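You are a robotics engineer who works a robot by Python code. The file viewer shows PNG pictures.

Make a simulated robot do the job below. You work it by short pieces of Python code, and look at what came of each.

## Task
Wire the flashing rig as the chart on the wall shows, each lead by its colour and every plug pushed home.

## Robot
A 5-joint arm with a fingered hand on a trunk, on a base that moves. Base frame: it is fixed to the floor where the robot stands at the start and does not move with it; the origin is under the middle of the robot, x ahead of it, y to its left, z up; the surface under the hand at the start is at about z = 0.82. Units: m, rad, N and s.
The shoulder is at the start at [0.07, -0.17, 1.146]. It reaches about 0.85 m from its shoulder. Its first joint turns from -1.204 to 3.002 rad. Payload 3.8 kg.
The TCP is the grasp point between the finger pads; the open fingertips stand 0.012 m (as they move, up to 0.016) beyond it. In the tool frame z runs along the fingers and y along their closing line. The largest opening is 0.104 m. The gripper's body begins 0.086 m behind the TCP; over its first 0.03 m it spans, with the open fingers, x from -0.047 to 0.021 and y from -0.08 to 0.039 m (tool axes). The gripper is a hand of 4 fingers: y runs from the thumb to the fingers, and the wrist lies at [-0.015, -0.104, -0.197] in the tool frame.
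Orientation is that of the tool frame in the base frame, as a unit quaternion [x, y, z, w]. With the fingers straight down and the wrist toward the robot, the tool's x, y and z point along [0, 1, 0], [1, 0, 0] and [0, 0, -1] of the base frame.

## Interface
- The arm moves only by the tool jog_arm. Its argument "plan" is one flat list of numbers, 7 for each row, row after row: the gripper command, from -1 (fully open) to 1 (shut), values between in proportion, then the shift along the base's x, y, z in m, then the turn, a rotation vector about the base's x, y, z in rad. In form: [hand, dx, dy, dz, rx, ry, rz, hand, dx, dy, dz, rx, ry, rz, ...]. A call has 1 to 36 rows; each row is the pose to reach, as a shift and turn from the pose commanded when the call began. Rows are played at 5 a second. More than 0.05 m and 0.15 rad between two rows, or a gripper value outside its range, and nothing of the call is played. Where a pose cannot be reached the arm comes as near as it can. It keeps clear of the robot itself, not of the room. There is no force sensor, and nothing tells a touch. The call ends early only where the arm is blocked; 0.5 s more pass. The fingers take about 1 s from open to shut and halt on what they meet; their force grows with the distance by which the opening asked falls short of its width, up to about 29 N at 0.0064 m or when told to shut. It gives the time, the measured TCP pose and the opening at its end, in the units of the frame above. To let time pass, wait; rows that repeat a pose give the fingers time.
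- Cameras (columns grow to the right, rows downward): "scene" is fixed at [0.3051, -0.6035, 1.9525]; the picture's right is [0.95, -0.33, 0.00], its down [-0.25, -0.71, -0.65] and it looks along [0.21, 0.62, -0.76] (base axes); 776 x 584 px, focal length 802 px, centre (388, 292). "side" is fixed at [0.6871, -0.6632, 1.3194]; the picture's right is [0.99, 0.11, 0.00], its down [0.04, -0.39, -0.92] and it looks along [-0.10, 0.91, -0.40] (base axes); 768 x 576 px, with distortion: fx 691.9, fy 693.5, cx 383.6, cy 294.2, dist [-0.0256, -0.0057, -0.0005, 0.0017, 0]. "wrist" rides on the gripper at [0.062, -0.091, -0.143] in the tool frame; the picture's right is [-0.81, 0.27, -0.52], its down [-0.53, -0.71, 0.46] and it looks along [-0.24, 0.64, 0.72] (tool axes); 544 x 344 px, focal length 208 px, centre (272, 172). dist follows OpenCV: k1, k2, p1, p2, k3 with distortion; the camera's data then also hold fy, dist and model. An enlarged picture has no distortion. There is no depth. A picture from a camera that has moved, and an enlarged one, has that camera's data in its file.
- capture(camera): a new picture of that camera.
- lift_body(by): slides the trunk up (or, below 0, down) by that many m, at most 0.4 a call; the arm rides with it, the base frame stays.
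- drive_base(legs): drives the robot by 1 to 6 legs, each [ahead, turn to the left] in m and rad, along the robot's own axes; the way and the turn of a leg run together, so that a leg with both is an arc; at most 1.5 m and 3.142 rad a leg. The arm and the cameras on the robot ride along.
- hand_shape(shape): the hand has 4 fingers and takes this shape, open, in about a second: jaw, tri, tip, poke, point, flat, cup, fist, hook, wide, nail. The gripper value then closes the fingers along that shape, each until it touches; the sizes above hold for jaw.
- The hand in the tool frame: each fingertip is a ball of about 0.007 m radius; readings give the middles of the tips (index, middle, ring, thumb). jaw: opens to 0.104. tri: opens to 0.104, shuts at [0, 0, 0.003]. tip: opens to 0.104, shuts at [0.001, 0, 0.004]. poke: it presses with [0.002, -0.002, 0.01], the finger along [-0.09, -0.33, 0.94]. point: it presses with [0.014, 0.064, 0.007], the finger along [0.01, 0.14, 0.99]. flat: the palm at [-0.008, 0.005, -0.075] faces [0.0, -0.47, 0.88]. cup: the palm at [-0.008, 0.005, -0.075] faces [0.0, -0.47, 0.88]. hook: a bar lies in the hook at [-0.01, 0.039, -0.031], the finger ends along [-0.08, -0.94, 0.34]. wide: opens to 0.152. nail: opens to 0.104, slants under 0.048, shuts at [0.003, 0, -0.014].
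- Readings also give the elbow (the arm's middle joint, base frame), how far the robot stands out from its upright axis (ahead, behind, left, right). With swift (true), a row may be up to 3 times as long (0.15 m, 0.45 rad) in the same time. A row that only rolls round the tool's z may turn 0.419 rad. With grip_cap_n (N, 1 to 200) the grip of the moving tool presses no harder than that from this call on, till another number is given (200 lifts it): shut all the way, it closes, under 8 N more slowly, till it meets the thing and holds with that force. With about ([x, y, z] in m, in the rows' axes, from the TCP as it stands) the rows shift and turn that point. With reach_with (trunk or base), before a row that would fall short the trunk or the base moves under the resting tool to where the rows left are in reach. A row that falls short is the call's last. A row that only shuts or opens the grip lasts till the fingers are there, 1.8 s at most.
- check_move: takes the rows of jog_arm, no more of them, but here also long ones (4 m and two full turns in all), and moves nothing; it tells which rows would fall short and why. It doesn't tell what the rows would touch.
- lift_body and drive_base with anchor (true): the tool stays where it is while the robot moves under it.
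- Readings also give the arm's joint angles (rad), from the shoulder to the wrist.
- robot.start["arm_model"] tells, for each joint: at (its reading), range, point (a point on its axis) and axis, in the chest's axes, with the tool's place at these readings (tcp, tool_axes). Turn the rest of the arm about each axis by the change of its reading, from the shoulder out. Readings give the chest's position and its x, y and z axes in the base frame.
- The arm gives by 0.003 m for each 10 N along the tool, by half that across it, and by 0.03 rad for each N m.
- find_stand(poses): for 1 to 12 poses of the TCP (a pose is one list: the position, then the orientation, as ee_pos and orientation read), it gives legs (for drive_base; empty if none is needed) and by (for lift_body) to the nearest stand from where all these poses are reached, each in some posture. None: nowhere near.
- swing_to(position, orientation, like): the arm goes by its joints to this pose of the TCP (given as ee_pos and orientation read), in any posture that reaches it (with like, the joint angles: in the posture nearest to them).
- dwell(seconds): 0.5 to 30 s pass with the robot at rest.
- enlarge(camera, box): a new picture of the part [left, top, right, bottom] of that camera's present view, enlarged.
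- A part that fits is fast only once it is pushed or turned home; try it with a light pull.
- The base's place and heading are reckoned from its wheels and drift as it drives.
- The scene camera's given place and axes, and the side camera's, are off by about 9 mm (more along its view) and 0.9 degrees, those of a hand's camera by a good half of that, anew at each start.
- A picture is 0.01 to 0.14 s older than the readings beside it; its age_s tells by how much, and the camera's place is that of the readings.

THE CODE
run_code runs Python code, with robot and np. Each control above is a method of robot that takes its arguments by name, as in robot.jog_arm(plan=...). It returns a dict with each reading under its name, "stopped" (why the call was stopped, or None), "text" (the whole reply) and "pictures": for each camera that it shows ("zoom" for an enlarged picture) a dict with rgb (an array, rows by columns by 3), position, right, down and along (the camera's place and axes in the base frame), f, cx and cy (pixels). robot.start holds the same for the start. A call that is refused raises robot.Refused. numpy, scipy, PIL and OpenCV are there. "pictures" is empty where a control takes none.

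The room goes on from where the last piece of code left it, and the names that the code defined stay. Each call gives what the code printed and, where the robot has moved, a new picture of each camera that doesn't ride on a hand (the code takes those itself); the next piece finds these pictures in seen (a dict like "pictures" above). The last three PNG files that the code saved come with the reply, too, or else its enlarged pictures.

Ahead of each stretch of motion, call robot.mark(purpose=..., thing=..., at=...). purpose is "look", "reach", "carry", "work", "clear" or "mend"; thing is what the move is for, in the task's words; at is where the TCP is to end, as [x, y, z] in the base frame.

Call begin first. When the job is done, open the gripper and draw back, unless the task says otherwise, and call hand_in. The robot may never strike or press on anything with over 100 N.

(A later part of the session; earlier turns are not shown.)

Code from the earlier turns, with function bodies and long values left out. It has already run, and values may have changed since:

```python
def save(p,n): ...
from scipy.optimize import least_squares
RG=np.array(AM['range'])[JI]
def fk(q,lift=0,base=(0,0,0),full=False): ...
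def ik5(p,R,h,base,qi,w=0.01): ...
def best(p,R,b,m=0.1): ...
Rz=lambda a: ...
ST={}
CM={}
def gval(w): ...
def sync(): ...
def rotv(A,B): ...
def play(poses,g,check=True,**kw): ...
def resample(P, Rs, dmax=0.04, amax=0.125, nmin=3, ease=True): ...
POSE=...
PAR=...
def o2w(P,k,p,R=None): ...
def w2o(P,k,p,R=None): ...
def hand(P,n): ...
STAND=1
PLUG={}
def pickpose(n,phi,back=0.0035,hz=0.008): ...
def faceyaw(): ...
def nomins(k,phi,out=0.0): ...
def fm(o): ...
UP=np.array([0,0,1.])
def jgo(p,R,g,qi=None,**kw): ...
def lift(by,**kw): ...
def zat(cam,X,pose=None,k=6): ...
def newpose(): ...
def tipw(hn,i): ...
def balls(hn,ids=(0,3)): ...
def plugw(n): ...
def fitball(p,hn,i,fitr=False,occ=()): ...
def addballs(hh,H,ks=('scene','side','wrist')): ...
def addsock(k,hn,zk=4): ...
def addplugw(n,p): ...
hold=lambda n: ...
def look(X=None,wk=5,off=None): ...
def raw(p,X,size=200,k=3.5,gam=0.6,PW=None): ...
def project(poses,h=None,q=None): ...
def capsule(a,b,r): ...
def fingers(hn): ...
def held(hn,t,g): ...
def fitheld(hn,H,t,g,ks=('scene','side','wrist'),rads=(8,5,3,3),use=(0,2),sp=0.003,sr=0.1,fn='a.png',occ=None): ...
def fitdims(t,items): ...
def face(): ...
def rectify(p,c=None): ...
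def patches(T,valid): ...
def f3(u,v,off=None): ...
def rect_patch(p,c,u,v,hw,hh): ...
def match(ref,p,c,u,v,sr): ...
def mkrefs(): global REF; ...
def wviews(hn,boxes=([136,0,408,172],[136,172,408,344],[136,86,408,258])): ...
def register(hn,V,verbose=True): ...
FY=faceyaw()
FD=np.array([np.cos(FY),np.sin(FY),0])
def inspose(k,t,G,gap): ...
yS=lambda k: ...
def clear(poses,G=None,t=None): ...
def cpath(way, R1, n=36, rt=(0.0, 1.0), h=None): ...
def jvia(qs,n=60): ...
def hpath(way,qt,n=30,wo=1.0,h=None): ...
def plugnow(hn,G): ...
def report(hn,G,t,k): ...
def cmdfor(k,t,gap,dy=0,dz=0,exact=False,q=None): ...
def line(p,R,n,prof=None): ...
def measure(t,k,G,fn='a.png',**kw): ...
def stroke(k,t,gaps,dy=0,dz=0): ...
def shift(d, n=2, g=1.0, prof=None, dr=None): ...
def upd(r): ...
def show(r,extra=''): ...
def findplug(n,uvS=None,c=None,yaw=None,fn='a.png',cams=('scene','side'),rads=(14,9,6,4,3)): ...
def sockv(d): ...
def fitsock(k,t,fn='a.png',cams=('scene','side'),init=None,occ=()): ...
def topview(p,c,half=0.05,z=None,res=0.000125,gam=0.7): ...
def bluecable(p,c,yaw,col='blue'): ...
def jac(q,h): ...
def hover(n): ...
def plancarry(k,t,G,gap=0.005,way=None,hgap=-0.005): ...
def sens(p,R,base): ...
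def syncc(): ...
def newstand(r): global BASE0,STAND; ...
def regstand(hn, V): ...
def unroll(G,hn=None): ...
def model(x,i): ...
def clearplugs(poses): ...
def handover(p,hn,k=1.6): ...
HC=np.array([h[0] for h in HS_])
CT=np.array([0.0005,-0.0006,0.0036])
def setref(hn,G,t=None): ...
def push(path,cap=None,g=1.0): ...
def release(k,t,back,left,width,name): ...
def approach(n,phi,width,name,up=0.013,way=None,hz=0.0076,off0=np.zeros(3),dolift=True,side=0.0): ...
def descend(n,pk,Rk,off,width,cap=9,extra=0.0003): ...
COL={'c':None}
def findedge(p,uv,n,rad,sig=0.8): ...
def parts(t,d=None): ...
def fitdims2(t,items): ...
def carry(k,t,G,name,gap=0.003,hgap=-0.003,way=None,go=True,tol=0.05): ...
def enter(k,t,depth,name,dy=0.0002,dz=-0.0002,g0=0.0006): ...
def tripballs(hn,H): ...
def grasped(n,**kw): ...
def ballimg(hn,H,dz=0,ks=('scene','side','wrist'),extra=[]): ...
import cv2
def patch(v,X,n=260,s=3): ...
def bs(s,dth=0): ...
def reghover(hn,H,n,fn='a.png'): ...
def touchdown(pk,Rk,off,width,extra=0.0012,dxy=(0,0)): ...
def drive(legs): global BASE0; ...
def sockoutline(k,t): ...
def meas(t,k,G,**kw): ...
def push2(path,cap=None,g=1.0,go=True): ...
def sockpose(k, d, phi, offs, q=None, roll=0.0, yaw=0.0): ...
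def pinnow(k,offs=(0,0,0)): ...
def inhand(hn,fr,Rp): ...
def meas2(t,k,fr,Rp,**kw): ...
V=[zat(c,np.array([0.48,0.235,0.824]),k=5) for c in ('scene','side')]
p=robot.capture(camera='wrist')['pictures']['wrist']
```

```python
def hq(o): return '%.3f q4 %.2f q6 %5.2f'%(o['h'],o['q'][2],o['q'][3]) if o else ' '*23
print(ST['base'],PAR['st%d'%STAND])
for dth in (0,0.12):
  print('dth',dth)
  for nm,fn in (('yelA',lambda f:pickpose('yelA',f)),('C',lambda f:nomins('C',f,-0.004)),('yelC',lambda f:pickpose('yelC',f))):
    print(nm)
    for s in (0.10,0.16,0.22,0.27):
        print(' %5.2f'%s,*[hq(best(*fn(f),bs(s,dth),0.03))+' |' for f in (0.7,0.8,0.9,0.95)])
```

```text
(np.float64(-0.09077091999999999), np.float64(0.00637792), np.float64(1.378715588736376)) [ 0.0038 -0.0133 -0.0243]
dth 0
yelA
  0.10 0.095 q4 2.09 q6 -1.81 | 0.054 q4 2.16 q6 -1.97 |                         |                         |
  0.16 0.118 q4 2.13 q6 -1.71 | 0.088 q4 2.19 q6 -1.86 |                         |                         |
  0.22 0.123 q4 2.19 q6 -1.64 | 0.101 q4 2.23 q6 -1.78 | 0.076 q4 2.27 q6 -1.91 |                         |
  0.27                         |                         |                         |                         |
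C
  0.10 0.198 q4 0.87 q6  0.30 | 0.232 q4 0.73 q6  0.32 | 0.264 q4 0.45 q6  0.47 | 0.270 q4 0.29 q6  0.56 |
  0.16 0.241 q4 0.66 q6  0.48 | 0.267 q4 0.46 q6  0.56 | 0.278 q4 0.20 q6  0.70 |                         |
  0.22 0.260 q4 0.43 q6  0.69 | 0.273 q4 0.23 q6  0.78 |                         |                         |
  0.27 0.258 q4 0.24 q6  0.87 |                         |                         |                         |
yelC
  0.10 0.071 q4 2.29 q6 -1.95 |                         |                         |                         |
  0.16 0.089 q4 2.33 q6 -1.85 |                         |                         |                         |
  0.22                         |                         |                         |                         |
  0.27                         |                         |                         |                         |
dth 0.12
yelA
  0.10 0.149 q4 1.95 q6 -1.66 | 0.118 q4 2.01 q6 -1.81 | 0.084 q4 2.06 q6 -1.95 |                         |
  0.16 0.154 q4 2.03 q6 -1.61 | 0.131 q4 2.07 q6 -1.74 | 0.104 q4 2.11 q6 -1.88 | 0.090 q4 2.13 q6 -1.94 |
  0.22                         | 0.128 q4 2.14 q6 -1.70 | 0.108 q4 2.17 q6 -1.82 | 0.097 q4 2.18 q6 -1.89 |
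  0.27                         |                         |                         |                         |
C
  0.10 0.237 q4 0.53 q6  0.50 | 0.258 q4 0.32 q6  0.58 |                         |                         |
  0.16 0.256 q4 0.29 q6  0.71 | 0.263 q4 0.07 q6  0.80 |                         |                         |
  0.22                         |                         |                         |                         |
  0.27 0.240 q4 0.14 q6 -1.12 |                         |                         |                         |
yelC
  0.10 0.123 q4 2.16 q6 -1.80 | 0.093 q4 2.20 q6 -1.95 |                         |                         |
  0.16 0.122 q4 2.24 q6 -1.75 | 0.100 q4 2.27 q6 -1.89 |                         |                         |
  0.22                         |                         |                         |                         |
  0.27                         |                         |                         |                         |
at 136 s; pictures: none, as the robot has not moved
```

```python
def preswing(n,phi,b,width,name,up=0.013,way=None,back=0.005,hz=0.0072,go=True,off0=np.array([.003,-.001,.0018])):
    # joint posture for the hover at stand b, taken at the present stand and trunk height
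    pk,Rk=pickpose(n,phi,back=back,hz=hz);o=best(pk,Rk,b,0.03);q1,e,er=ik5(pk+up*UP-off0,Rk,o['h'],b,o['q'])
    pt,Rt=fk(q1,ST['h'],ST['base']);print(fm(o),'end',pt)
    poses=hpath(way(pt) if way else [],q1);cl=clear(poses);cp=clearplugs(poses);print(len(poses),hpath.step,cl,cp)
    if go:
        assert cl[0][0]>0.002 and cl[1][0]>0.003 and cp[0]>0.0
        robot.mark(purpose='reach',thing=name,at=pk.tolist())
        play(poses,np.linspace(CM['g'],gval(width),len(poses)))
    return o['h'],poses
hT,poses=preswing('yelA',0.8,bs(0.16),0.026,'wide yellow plug',go=False)
print(np.array([o2w(PAR,STAND,p+R@CT) for p,R in poses]).round(3))
print(np.array([o2w(PAR,STAND,p+R@HC[18]) for p,R in poses]).round(3))
```

```text
([-0.71, 1.07, 2.19, -1.87, 1.17], 0.086) end [0.4399 0.0919 0.9835]
17 0.09058026640097533 ((np.float64(0.0341), 0, 1, 2), (np.float64(0.0579), 0, 1)) (0.012, 0, 1, 'D1')
[[0.696 0.117 0.885]
 [0.683 0.115 0.89 ]
 [0.664 0.112 0.897]
 [0.648 0.11  0.903]
 [0.634 0.108 0.908]
 [0.618 0.106 0.913]
 [0.602 0.104 0.919]
 [0.585 0.102 0.926]
 [0.568 0.099 0.932]
 [0.55  0.097 0.939]
 [0.533 0.094 0.946]
 [0.515 0.092 0.952]
 [0.496 0.09  0.959]
 [0.478 0.087 0.967]
 [0.459 0.085 0.974]
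 [0.446 0.083 0.979]
 [0.439 0.082 0.982]]
[[0.561 0.015 0.954]
 [0.554 0.015 0.972]
 [0.543 0.018 0.997]
 [0.54  0.018 1.018]
 [0.541 0.014 1.034]
 [0.54  0.011 1.049]
 [0.538 0.01  1.063]
 [0.536 0.01  1.076]
 [0.533 0.012 1.089]
 [0.53  0.015 1.101]
 [0.527 0.018 1.112]
 [0.524 0.022 1.121]
 [0.521 0.023 1.128]
 [0.517 0.022 1.133]
 [0.513 0.021 1.137]
 [0.51  0.021 1.139]
 [0.508 0.02  1.139]]
at 136 s; pictures: none, as the robot has not moved
```

```python
print(hpath.Q.round(2)[::3],hpath.Q[-1].round(2)); print(ST['q'])
pk,Rk=pickpose('yelA',0.8);print(rotv(poses[-1][1],Rk),rotv(fk(hpath.Q[-1],ST['h'],ST['base'])[1],Rk))
```

```text
[[-0.44  1.06  0.77  0.39  0.31]
 [-0.68  1.2   0.99  0.29  0.51]
 [-0.89  1.36  1.09  0.31  0.74]
 [-0.97  1.42  1.03  0.55  0.93]
 [-1.02  1.46  1.    0.73  1.09]
 [-1.06  1.48  0.98  0.87  1.25]
 [-1.09  1.51  0.98  0.98  1.4 ]
 [-1.13  1.53  0.99  1.07  1.55]
 [-1.13  1.51  1.    1.16  1.68]
 [-1.13  1.49  1.02  1.24  1.79]] [-1.13  1.48  1.04  1.29  1.87]
[-0.449  1.065  0.78   0.379  0.316]
[0.7367 1.5333 0.6173] [0.7367 1.5333 0.6173]
at 136 s; pictures: none, as the robot has not moved
```

```python
_hpath0=hpath
def hpath(way,qt,n=30,wo=1.0,h=None):
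    for w in (wo,0.3,0.0):
        ps=_hpath0(way,qt,n,w,h)
        if np.abs(hpath.Q[-1]-qt).max()<0.03 and hpath.step<0.25: hpath.w=w;return ps
    raise RuntimeError('no path')
hT,poses=preswing('yelA',0.8,bs(0.16),0.026,'wide yellow plug',go=False);print(hpath.w);print(hpath.Q.round(2)[::3])
print(np.c_[np.array([o2w(PAR,STAND,p+R@CT) for p,R in poses]),np.array([o2w(PAR,STAND,p+R@HC[18]) for p,R in poses])].round(3))
```

```text
([-0.71, 1.07, 2.19, -1.87, 1.17], 0.086) end [0.4399 0.0919 0.9835]
Traceback (most recent call last):
  File "code131", line 7, in <module>
    hT,poses=preswing('yelA',0.8,bs(0.16),0.026,'wide yellow plug',go=False);print(hpath.w);print(hpath.Q.round(2)[::3])
             ~~~~~~~~^^^^^^^^^^^^^^^^^^^^^^^^^^^^^^^^^^^^^^^^^^^^^^^^^^^^^^^
  File "code129", line 5, in preswing
    poses=hpath(way(pt) if way else [],q1);cl=clear(poses);cp=clearplugs(poses);print(len(poses),hpath.step,cl,cp)
  File "code131", line 6, in hpath
    raise RuntimeError('no path')
RuntimeError: no path
at 136 s; pictures: none, as the robot has not moved
```

```python
pk,Rk=pickpose('yelA',0.8,back=0.005,hz=0.0072);b=bs(0.16);o=best(pk,Rk,b,0.03);q1=ik5(pk+0.013*UP,Rk,o['h'],b,o['q'])[0]
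for w in (0.3,0.0):
    _hpath0([],q1,30,w);print(w,hpath.step,hpath.Q.round(2)[::3],hpath.Q[-1].round(2))
for t in np.linspace(0,1,11):
    p,R=fk(ST['q']+(q1-ST['q'])*t,ST['h'],ST['base']);print(round(t,1),o2w(PAR,STAND,p+R@CT).round(3),clear([(p,R)]))
```

```text
0.3 0.09367437533313039 [[-0.44  1.06  0.77  0.39  0.31]
 [-0.68  1.2   0.99  0.3   0.43]
 [-0.91  1.37  1.11  0.31  0.59]
 [-0.99  1.44  1.04  0.57  0.77]
 [-1.03  1.47  1.    0.75  0.93]
 [-1.07  1.5   0.98  0.9   1.09]
 [-1.1   1.51  0.97  1.01  1.24]
 [-1.12  1.53  0.98  1.11  1.37]
 [-1.13  1.52  0.99  1.2   1.5 ]
 [-1.13  1.5   1.01  1.27  1.61]] [-1.13  1.49  1.03  1.32  1.68]
0.0 0.09710010834195898 [[-0.44  1.06  0.77  0.39  0.31]
 [-0.68  1.2   0.99  0.3   0.42]
 [-0.92  1.38  1.11  0.3   0.55]
 [-1.    1.44  1.05  0.57  0.73]
 [-1.04  1.48  1.    0.76  0.9 ]
 [-1.07  1.5   0.98  0.9   1.06]
 [-1.1   1.52  0.97  1.02  1.21]
 [-1.12  1.53  0.98  1.11  1.34]
 [-1.13  1.52  0.99  1.2   1.47]
 [-1.13  1.51  1.01  1.28  1.58]] [-1.13  1.49  1.03  1.32  1.65]
0.0 [0.703 0.12  0.883] ((np.float64(0.0278), 0, 1, 2), (np.float64(0.0558), 0, 1))
0.1 [0.692 0.13  0.874] ((np.float64(0.0394), 0, 0, 2), (np.float64(0.0469), 0, 1))
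0.2 [0.676 0.138 0.868] ((np.float64(0.0532), 0, 0, 2), (np.float64(0.0414), 0, 0))
0.3 [0.656 0.143 0.867] ((np.float64(0.069), 0, 9, 1), (np.float64(0.0399), 0, 0))
0.4 [0.632 0.145 0.87 ] ((np.float64(0.0885), 0, 9, 1), (np.float64(0.0427), 0, 0))
0.5 [0.605 0.143 0.878] ((np.float64(0.1132), 0, 9, 1), (np.float64(0.05), 0, 0))
0.6 [0.575 0.138 0.89 ] ((np.float64(0.1427), 0, 9, 1), (np.float64(0.0619), 0, 0))
0.7 [0.543 0.129 0.906] ((np.float64(0.1742), 0, 7, 1), (np.float64(0.0786), 0, 0))
0.8 [0.511 0.116 0.927] ((np.float64(0.2086), 0, 7, 2), (np.float64(0.0999), 0, 0))
0.9 [0.478 0.099 0.953] ((np.float64(0.2461), 0, 7, 2), (np.float64(0.1258), 0, 0))
1.0 [0.446 0.08  0.983] ((np.float64(0.2865), 0, 7, 2), (np.float64(0.1553), 0, 1))
at 136 s; pictures: none, as the robot has not moved
```

```python
def jpath(qt,bump=(0,0,0),n=30,peak=0.35):
    h=ST['h'];qa=ik5(CM['p'],CM['R'],h,ST['base'],ST['q'])[0];P=[];Rs=[];Q=[];e=np.log(0.5)/np.log(peak)
    for t in np.linspace(0,1,n):
        ql=qa+(qt-qa)*t;p=fk(ql,h,ST['base'])[0]+np.array(bump)*(np.sin(np.pi*t)*np.interp(t,[0,peak,1],[1.25,1,0.6])/np.sin(np.pi*peak))
        q=least_squares(lambda x:np.r_[(fk(x,h,ST['base'])[0]-p)*300,(x-ql)*[1,1,2,2,1]],np.clip(ql,RG[:,0]+.021,RG[:,1]-.021),bounds=(RG[:,0]+.02,RG[:,1]-.02)).x
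        a,b=fk(q,h,ST['base']);P.append(a);Rs.append(b);Q.append(q)
    hpath.Q=np.array(Q);hpath.step=np.abs(np.diff(Q,axis=0)).max();return resample(P,Rs)
def preswing(n,phi,b,width,name,up=0.013,bump=(0,0,0.04),back=0.005,hz=0.0072,go=True,off0=np.array([.003,-.001,.0018])):
    pk,Rk=pickpose(n,phi,back=back,hz=hz);o=best(pk,Rk,b,0.03);q1,e,er=ik5(pk+up*UP-off0,Rk,o['h'],b,o['q'])
    poses=jpath(q1,bump);cl=clear(poses);cp=clearplugs(poses);print(fm(o),len(poses),hpath.step,cl,cp)
    print(np.array([o2w(PAR,STAND,p+R@CT) for p,R in poses])[::2].round(3))
    if go:
        assert cl[0][0]>0.002 and cl[1][0]>0.003 and cp[0]>0.0
        robot.mark(purpose='reach',thing=name,at=pk.tolist())
        play(poses,np.linspace(CM['g'],gval(width),len(poses)));print('q want',q1.round(3))
    return o['h'],poses
hT,poses=preswing('yelA',0.8,bs(0.16),0.026,'wide yellow plug')
V=[zat(c,np.array([0.48,0.235,0.824]),k=6) for c in ('scene','side')]
save(np.hstack([v['rgb'][:576] for v in V]),'a.png')
```

```text
([-0.71, 1.07, 2.19, -1.87, 1.17], 0.086) 13 0.09637697903032111 ((np.float64(0.0321), 0, 1, 2), (np.float64(0.0587), 0, 1)) (0.0098, 0, 1, 'D1')
[[0.699 0.124 0.886]
 [0.666 0.141 0.9  ]
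 [0.62  0.145 0.913]
 [0.573 0.138 0.924]
 [0.524 0.123 0.939]
 [0.471 0.098 0.963]
 [0.443 0.081 0.981]]
t 138.9 p [0.4399, 0.0927, 0.9829] gap 0.0265 q [-0.7    1.084  2.231 -1.915  1.169] h 0.2268 chest off [-1.2 -2.1  0.1] stopped None err mm [ 0.   0.8 -0.6] rot [ 0.0023 -0.0018  0.0039]
q want [-0.708  1.081  2.225 -1.909  1.175]
at 139 s; pictures: scene, side, a.png
```

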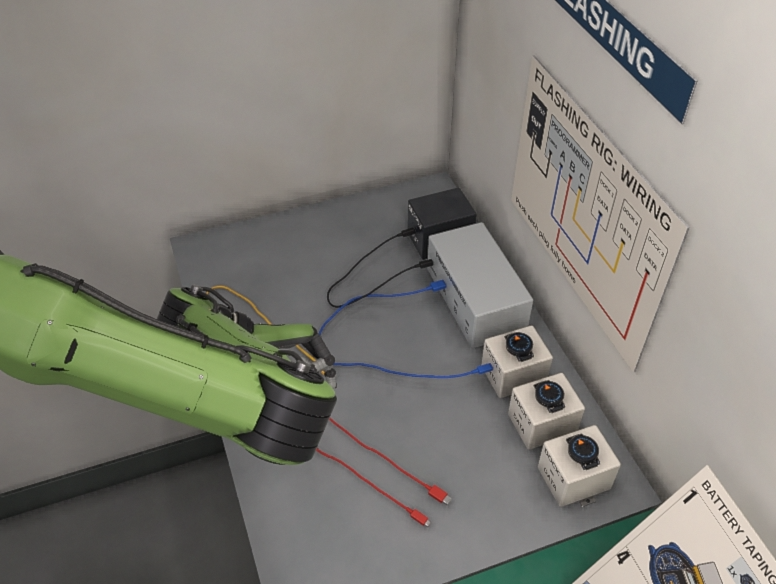

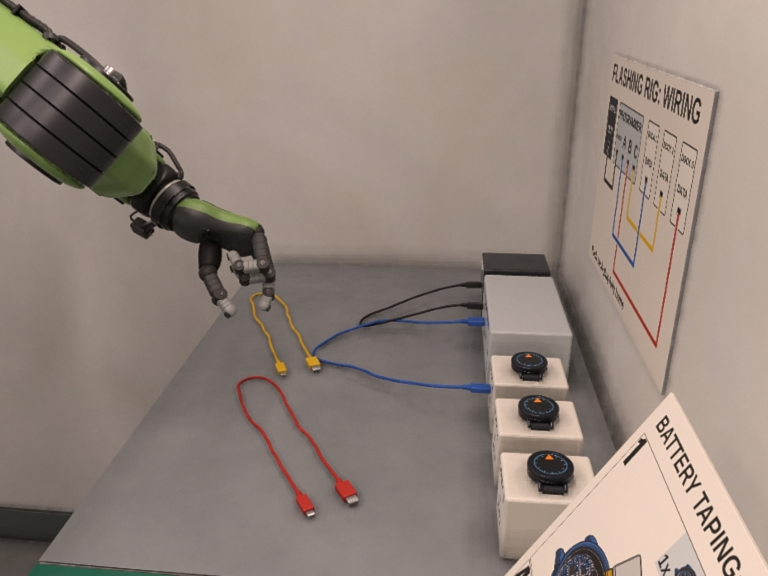

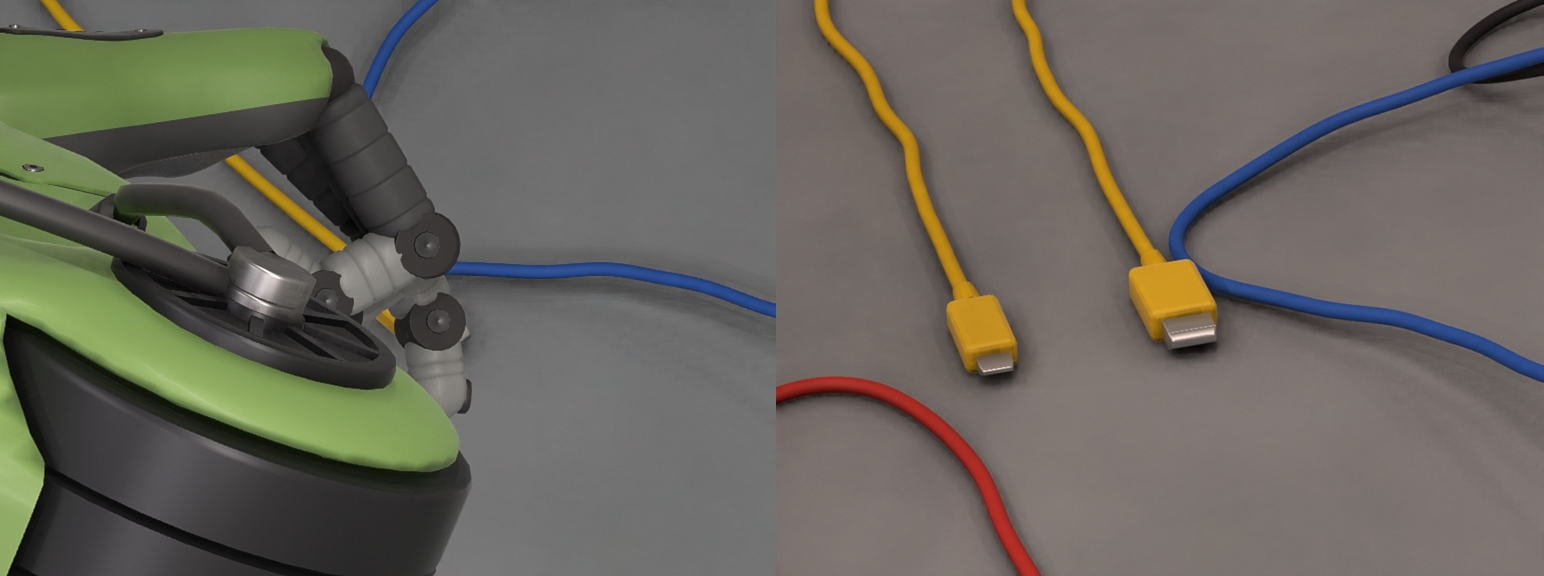

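```python
COL['c']='yel'
V=findplug('yelA',cams=('side',),fn='a.png');V2=findplug('yelC',cams=('side',),fn=None)
c,yaw=PLUG['yelA']
def trace(p,c,yaw,col,z=0.002,half=0.06):
    im=topview(p,c,half=half,z=PAR['z0'][0]+z,gam=1).astype(int);m={'blue':im[...,2]-im[...,0],'red':im[...,0]-im[...,1],'yel':im[...,1]-im[...,2]}[col]>30
    v,u=np.nonzero(m);n=im.shape[0]/2;return np.c_[(u-n)*0.000125,-(v-n)*0.000125]@Rz(yaw)[:2,:2]
X=trace(V[0],c,yaw,'blue',z=0.003)
for b in np.arange(0.008,0.05,0.004):
    x=np.sort(X[np.abs(X[:,1]-b)<0.0003,0])*1e3
    if len(x):
        br=np.r_[0,np.nonzero(np.diff(x)>1)[0]+1,len(x)];print(round(b*1e3),[(x[i].round(1),x[j-1].round(1)) for i,j in zip(br[:-1],br[1:])])
save(topview(V[0],c,half=0.06),'b.png')
```

```text
yelA (array([0.4826, 0.2309, 0.824 ]), np.float64(-1.109296025473316)) moved mm [ 0.2 -0.6  0.1] -0.017
yelC (array([0.4394, 0.2095, 0.8235]), np.float64(-1.1096069533269322)) moved mm [ 0.1 -0.5  0.1] -0.016
8 [(np.float64(-36.2), np.float64(-22.4))]
12 [(np.float64(-44.3), np.float64(-34.5)), (np.float64(-15.7), np.float64(-2.8))]
16 [(np.float64(-49.8), np.float64(-41.7)), (np.float64(-8.9), np.float64(1.5))]
20 [(np.float64(-54.3), np.float64(-46.4)), (np.float64(-4.4), np.float64(5.6))]
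24 [(np.float64(-55.2), np.float64(-50.2)), (np.float64(-0.6), np.float64(9.6))]
28 [(np.float64(3.2), np.float64(13.6))]
32 [(np.float64(7.0), np.float64(17.4))]
36 [(np.float64(10.9), np.float64(20.8))]
40 [(np.float64(13.9), np.float64(23.4))]
44 [(np.float64(16.6), np.float64(25.9))]
48 [(np.float64(19.1), np.float64(29.0))]
at 139 s; pictures: a.png, b.png
```

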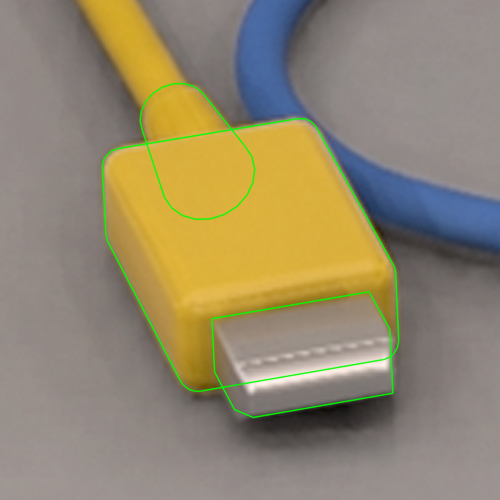

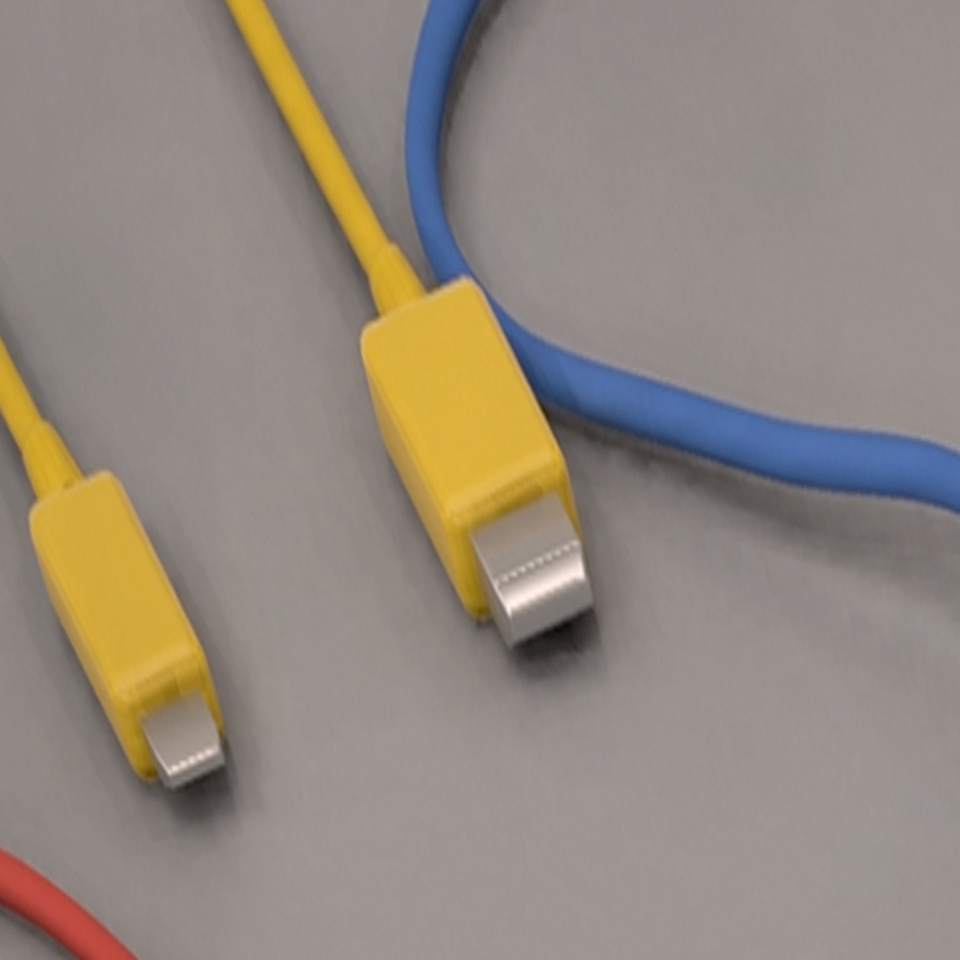

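```python
PLUG['yelA']=(np.array([0.4825,0.2315,0.8239]),-1.0923);PLUG['yelC']=(np.array([0.4392,0.2100,0.8235]),-1.0940)
r=drive([[0.16,0]])
pk,Rk=pickpose('yelA',0.8,back=0.005,hz=0.0072);o=best(pk,Rk,ST['base'],0.03);print(fm(o))
dz=pk[2]+0.016-CM['p'][2];print(dz,ST['h']+dz)
lift(dz)
hn,H=look(X=(PLUG['yelA'][0]+o2w(PAR,STAND,ST['p']))/2,wk=4);H['V']=wviews(hn);regstand(hn,H['V']);register(hn,H['V']);Hh=H
save(ballimg(hn,H,extra=plugw('yelA')),'b.png')
off=reghover(hn,Hh,'yelA');pk,Rk=pickpose('yelA',0.8,back=0.005,hz=0.0072);print('to go',(pk-CM['p']-off)*1e3,fm(best(pk,Rk,ST['base'],0.03)))
```

```text
None [-0.0638, 0.1569, 1.38] 140.5
cmd - reading mm [ 1.3  2.1 -0.8]
([-0.69, 1.06, 2.18, -1.86, 1.16], 0.086)
-0.1368000126686998 0.08759998733130037
t 142.6 p [0.4678, 0.2518, 0.846] gap 0.0265 q [-0.696  1.079  2.225 -1.908  1.164] h 0.0911 chest off [-0.9  4.2 -0.2] stopped None err mm [-0.4 -0.5  0.2] rot [-0.001   0.0036  0.0014]
stand [ 0.0038 -0.0143 -0.0261] change [-0.     -0.0011 -0.0018] n 24 rms 0.04 [-0.     -0.      0.0005  0.0016 -0.0019 -0.0002]
register H51 24 u range 345 4246 rms px 0.04 dp mm [ 0.   -0.02  0.5 ] dr [ 0.0016 -0.0019 -0.0002]
n [(0, 0, 67), (0, 2, 18)] med 0.25
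n [0.13 0.16 0.32] [ 0.0016 -0.0026 -0.0006]
hand-cmd mm [-0.3 -0.3  0.5] [0.0006 0.001  0.0008]
to go [  5.3618  -3.2053 -16.5199] ([-0.69, 1.06, 2.18, -1.87, 1.16], 0.086)
at 143 s; pictures: scene, side, b.png, a.png
```

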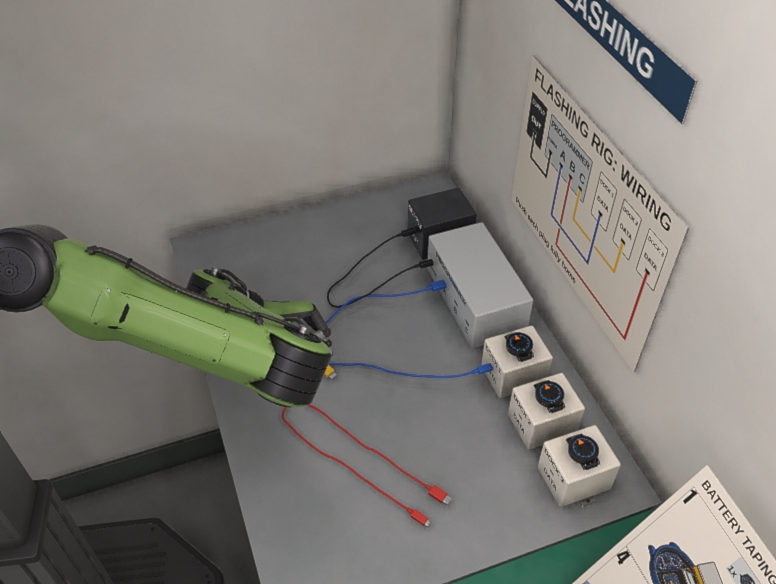

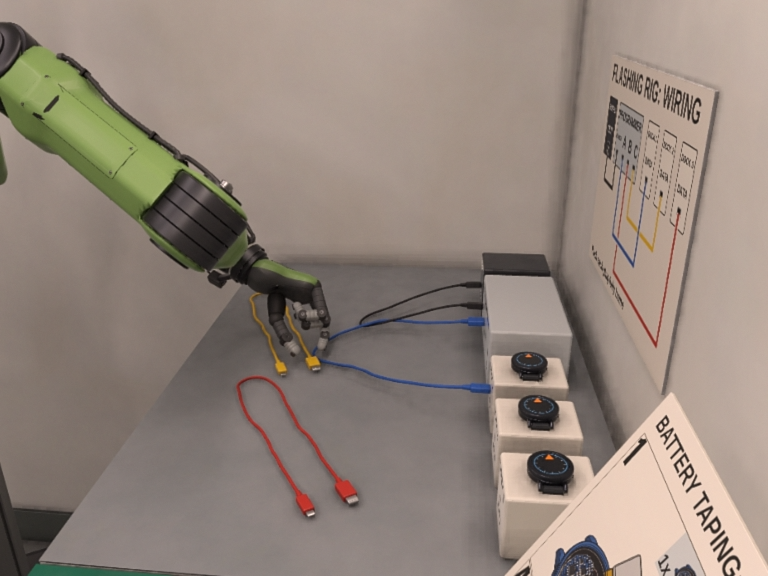

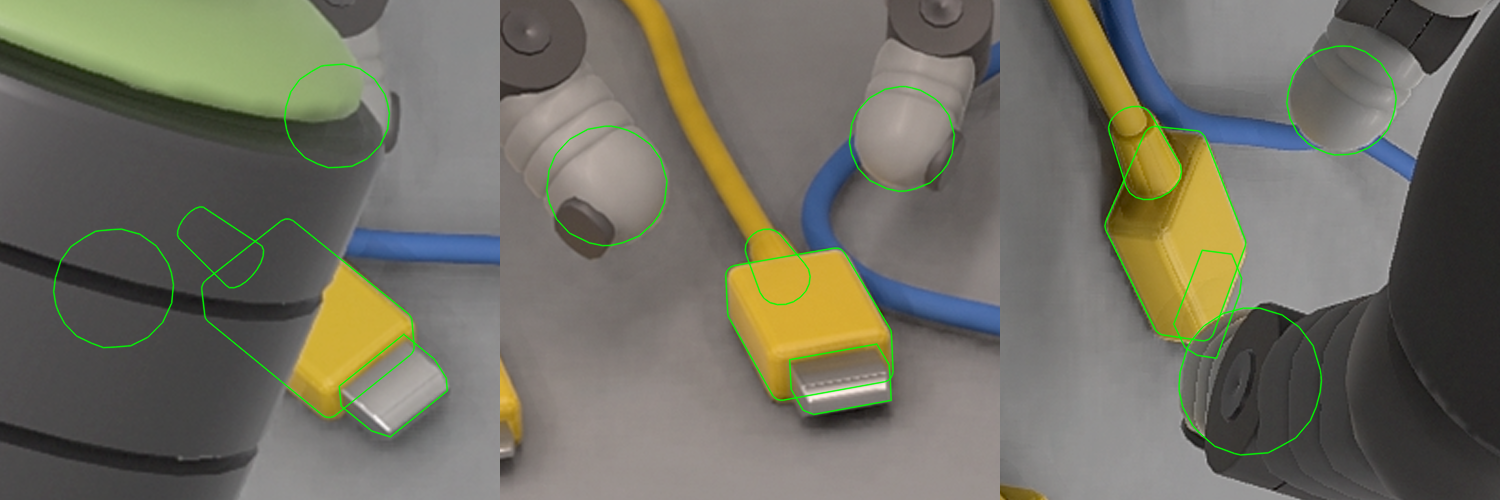

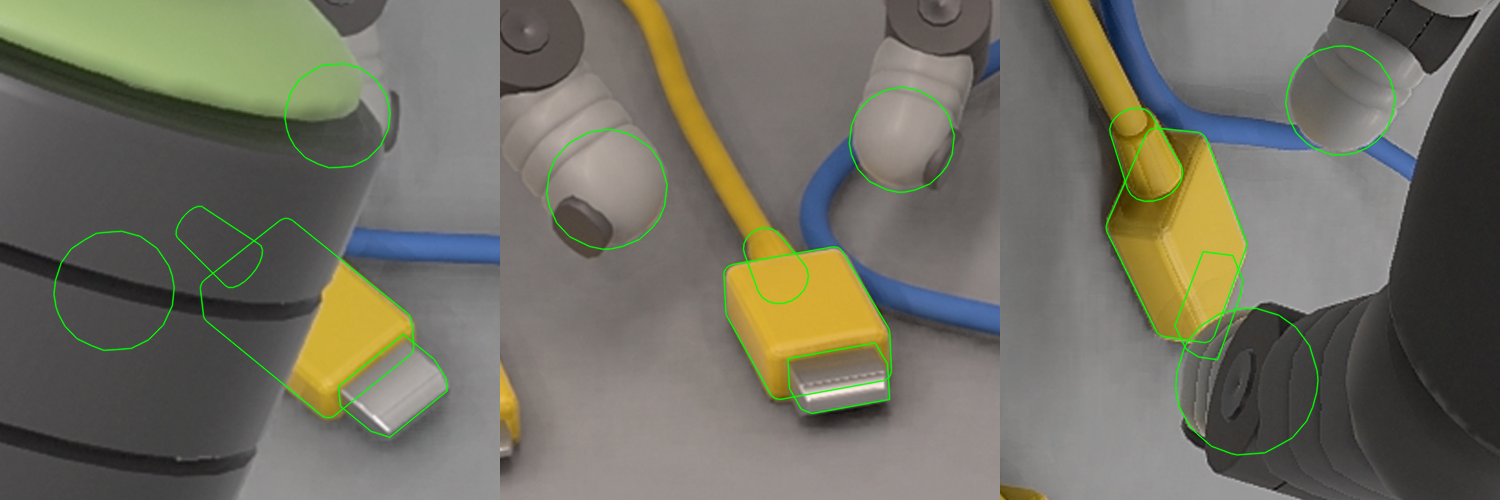

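```python
BASE0=ST['braw'];ST['base']=BASE0
c,yaw=PLUG['yelA']
for z in (0.002,0.004,0.006):
    print('z',z)
    for k in ('side','scene','wrist'):
        X=trace(Hh[k],c,yaw,'blue',z=z,half=0.04);out=[]
        for b in (0.012,0.016,0.020,0.024,0.028):
            x=X[(np.abs(X[:,1]-b)<0.0003)&(X[:,0]>-0.02),0]*1e3
            out.append(round(float((x.min()+x.max())/2),1) if len(x) else None)
        print(k,out)
```

```text
z 0.002
side [-11.6, -5.2, -0.7, 3.3, 7.3]
scene [-5.1, -3.5, 1.1, 5.8, 10.5]
wrist [-13.4, -3.8, 2.8, 8.2, 13.6]
z 0.004
side [-5.9, -0.4, 3.8, 7.9, 11.8]
scene [-3.7, -1.4, 3.4, 8.1, 12.8]
wrist [-10.0, -2.7, 2.8, 8.2, 13.7]
z 0.006
side [-1.0, 4.2, 8.3, 12.3, 16.4]
scene [-2.2, 0.9, 5.6, 10.3, 15.2]
wrist [-8.2, -2.6, 2.8, 8.2, 13.8]
at 143 s; pictures: none, as the robot has not moved
```

```python
def pinpose(n,d,Rk,off,q=None):
    c,yaw=PLUG[n];pw=c+Rz(yaw)@np.array([d[0],d[1],0])*1e-3;pw[2]=PAR['z0'][0]+d[2]*1e-3
    tgt=w2o(PAR,STAND,pw)-off;B=Rz(yaw-PAR['st%d'%STAND][2])
    def f(x):
        a,b=fk(x,ST['h'],ST['base']);return np.r_[a+b@CT-tgt,0.01*np.array([1,0.5,0.8])*(B.T@rotv(b,Rk))]
    q=least_squares(f,ST['q'] if q is None else q,bounds=(RG[:,0]+.02,RG[:,1]-.02),xtol=1e-12,ftol=1e-12,gtol=1e-14).x
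    p,R=fk(q,ST['h'],ST['base']);pinpose.er=B.T@rotv(R,Rk);pinpose.q=q;return p,R
ps=[]
for d in [(2,-1.2,21),(14,0,16),(18.5,0,9.6),(14,0,8.4),(4,0,8.3),(-3.5,0,8.0),(-5.5,0,6.4)]:
    ps.append(pinpose('yelA',d,Rk,off));print(d,pinpose.er.round(3),pinpose.q.round(2))
play(ps,gval(0.026),grip_cap_n=7)
hn,H=look();H['V']=wviews(hn);register(hn,H['V'])
o_=reghover(hn,H,'yelA');hp,hR=hand(PAR,hn)
print('z nominal',[(tipw(hn,i)[2]-PAR['z0'][0])*1e3 for i in (0,3)],[((tipw(hn,i)-PLUG['yelA'][0])@Rz(PLUG['yelA'][1])*1e3).round(1) for i in (0,3)])
save(np.hstack([raw(H[k],hp+hR@CT,280,2.6) for k in('side','wrist')]),'b.png')
```

```text
(2, -1.2, 21) [ 0.01  -0.041  0.003] [-0.73  1.09  2.19 -1.89  1.18]
(14, 0, 16) [ 0.013 -0.055  0.004] [-0.77  1.11  2.17 -1.86  1.21]
(18.5, 0, 9.6) [ 0.012 -0.046  0.004] [-0.79  1.11  2.16 -1.83  1.23]
(14, 0, 8.4) [ 0.009 -0.034  0.003] [-0.77  1.1   2.16 -1.83  1.22]
(4, 0, 8.3) [ 0.003 -0.014  0.001] [-0.74  1.08  2.16 -1.84  1.2 ]
(-3.5, 0, 8.0) [-0.001  0.002 -0.   ] [-0.71  1.06  2.17 -1.84  1.18]
(-5.5, 0, 6.4) [-0.003  0.01  -0.001] [-0.71  1.06  2.17 -1.84  1.17]
t 144.4 p [0.4737, 0.2476, 0.8297] gap 0.0261 q [-0.703  1.065  2.182 -1.861  1.175] h 0.0878 chest off [ 1.1 -1.6 -0.4] stopped None err mm [ 0.3 -1.9  1.2] rot [-0.004  -0.0121 -0.0034]
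register H52 28 u range 425 4246 rms px 0.05 dp mm [-0.45 -0.06 -0.09] dr [0.0006 0.0002 0.0012]
n [(0, 0, 65), (0, 2, 22)] med 0.21
n [-0.47 -0.08 -0.21] [ 0.0006 -0.0002  0.0013]
hand-cmd mm [-0.1 -2.   1. ] [-0.0034 -0.0123 -0.0021]
z nominal [np.float64(6.680188377092611), np.float64(7.101604220408286)] [array([-3.7, 22. ,  2.5]), array([ -4.1, -21.3,   2.9])]
at 144 s; pictures: scene, side, a.png, b.png
```

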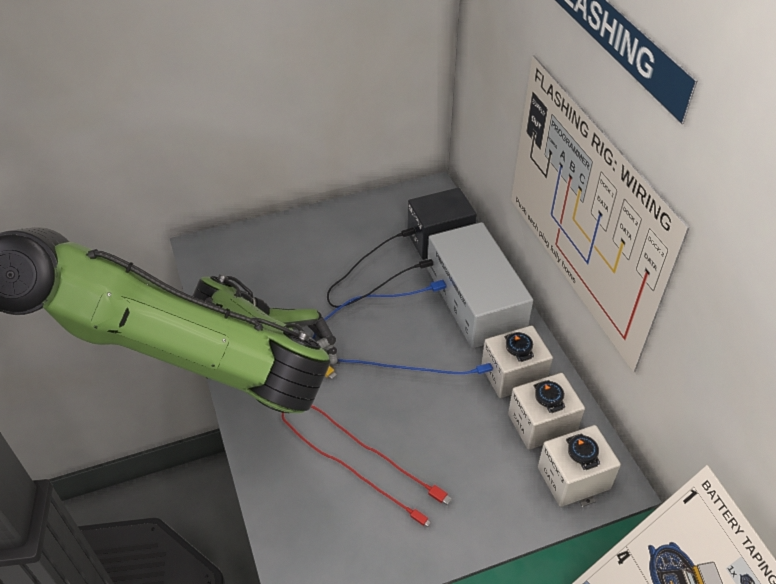

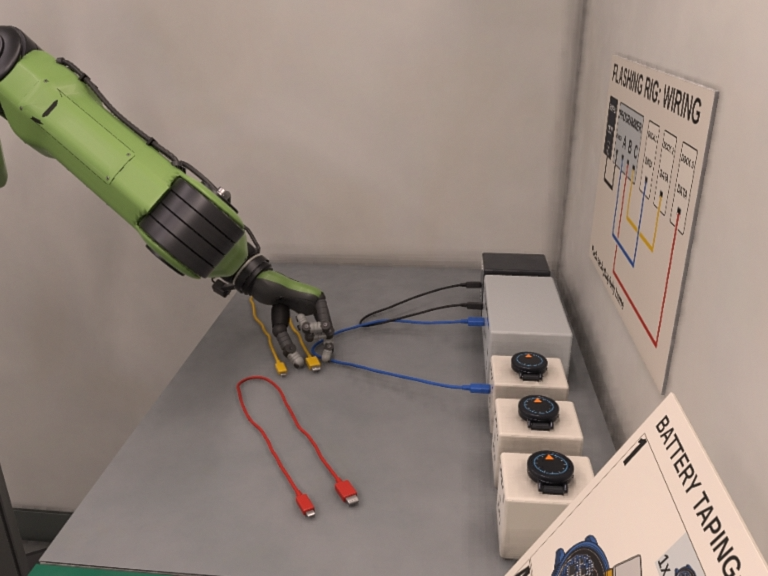

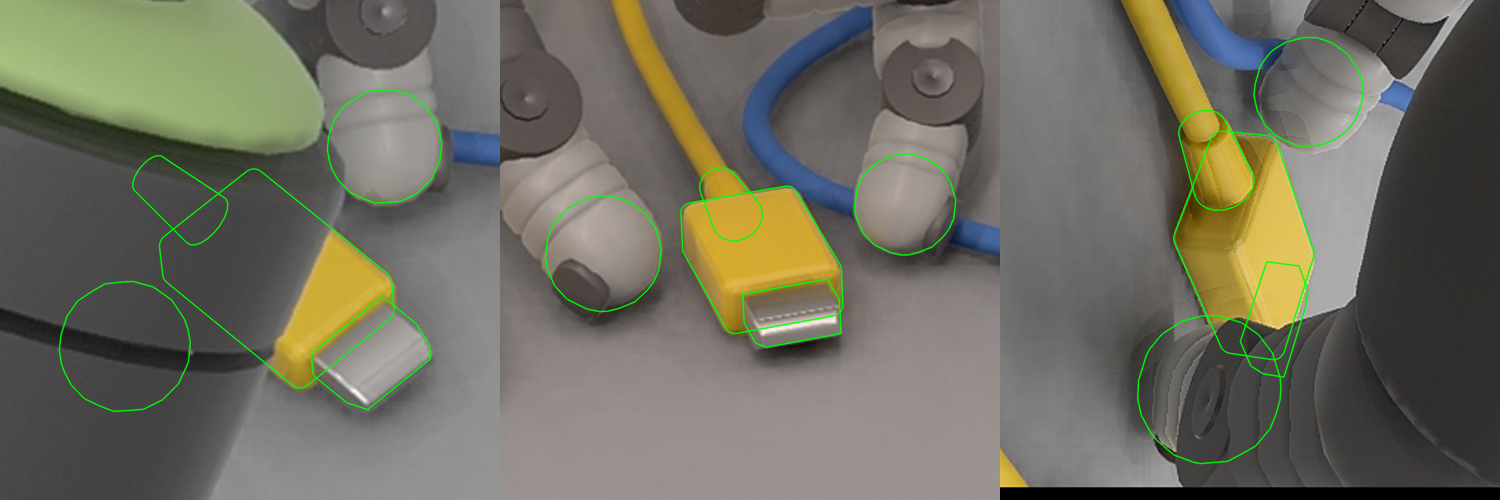

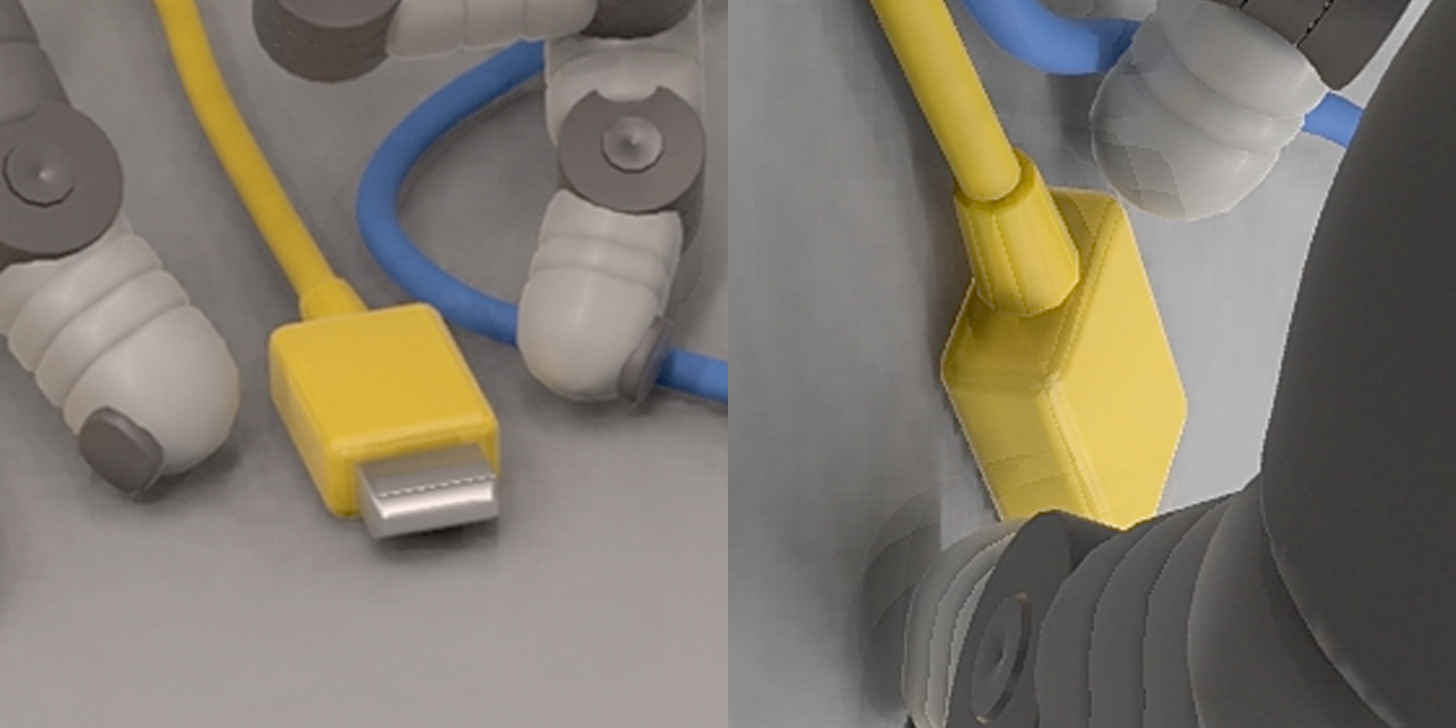

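```python
play(hold(2),[1.0,1.0],grip_cap_n=8)
hn,Hg,G=grasped('yelA',ks=('side','wrist'))
robot.mark(purpose="carry",thing="wide yellow plug",at=inspose('C','A',G,0.004)[0].tolist())
play(project([(CM['p']+np.array(d),CM['R']) for d in ([0,0,.003],[0,0,.009],[.001,-.001,.016])]),1.0)
hn,H=look();H['V']=wviews(hn);register(hn,H['V']);G=fitheld(hn,H,'A',G,ks=('side','wrist'),use=(0,2),sp=.0015,sr=.08,rads=(12,8,5,3,3))
print(POSE[hn]['tips'][[0,3]],POSE[hn]['gap']);hp,hR=hand(PAR,hn)
save(np.hstack([raw(H[k],hp+hR@CT,280,2.6) for k in('scene','side')]),'b.png')
```

```text
t 145.3 p [0.4725, 0.2508, 0.8319] gap 0.0066 q [-0.7    1.068  2.185 -1.862  1.175] h 0.0865 chest off [ 0.5 -1.7  0.3] stopped None err mm [-0.9  1.3  3.4] rot [-0.0001 -0.0114  0.    ]
register H53 29 u range 425 4246 rms px 0.05 dp mm [ 0.5  -0.65 -0.38] dr [-0.0004  0.0014  0.0012]
n [(0, 0, 37), (0, 2, 12), (1, 0, 25), (1, 2, 22)] med 0.49
delta mm [0.16 0.9  0.02] rad [-0.066  0.047 -0.022] sd [0.2  0.07 0.15] [0.018 0.011 0.008]
plug world rpy [-0.067  0.046 -1.116] front [0.4902 0.2209 0.8234] pinch in plug [-19.5  -2.3   4.2]
plug height 3.6324793054670623
t 146.5 p [0.4745, 0.2482, 0.8463] gap 0.0027 q [-0.716  1.094  2.21  -1.899  1.19 ] h 0.0917 chest off [ 1.3 -0.3  0. ] stopped None err mm [ 0.1 -0.3  1.8] rot [ 0.0022  0.0081 -0.0032]
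register H54 24 u range 425 4246 rms px 0.04 dp mm [-0.08 -0.69 -0.12] dr [-0.0006  0.0003 -0.0005]
n [(0, 0, 29), (0, 2, 9), (1, 0, 26), (1, 2, 20)] med 0.39
delta mm [ 0.52 -2.57  0.01] rad [ 0.04  -0.05   0.066] sd [0.16 0.08 0.08] [0.012 0.007 0.007]
plug world rpy [-0.007 -0.026 -1.048] front [0.4905 0.2169 0.8393] pinch in plug [-19.8   0.9   4.6]
[[ 0.001   0.0121  0.006 ]
 [-0.0009 -0.0146  0.0035]] 0.0027
at 146 s; pictures: scene, side, a.png, b.png
```

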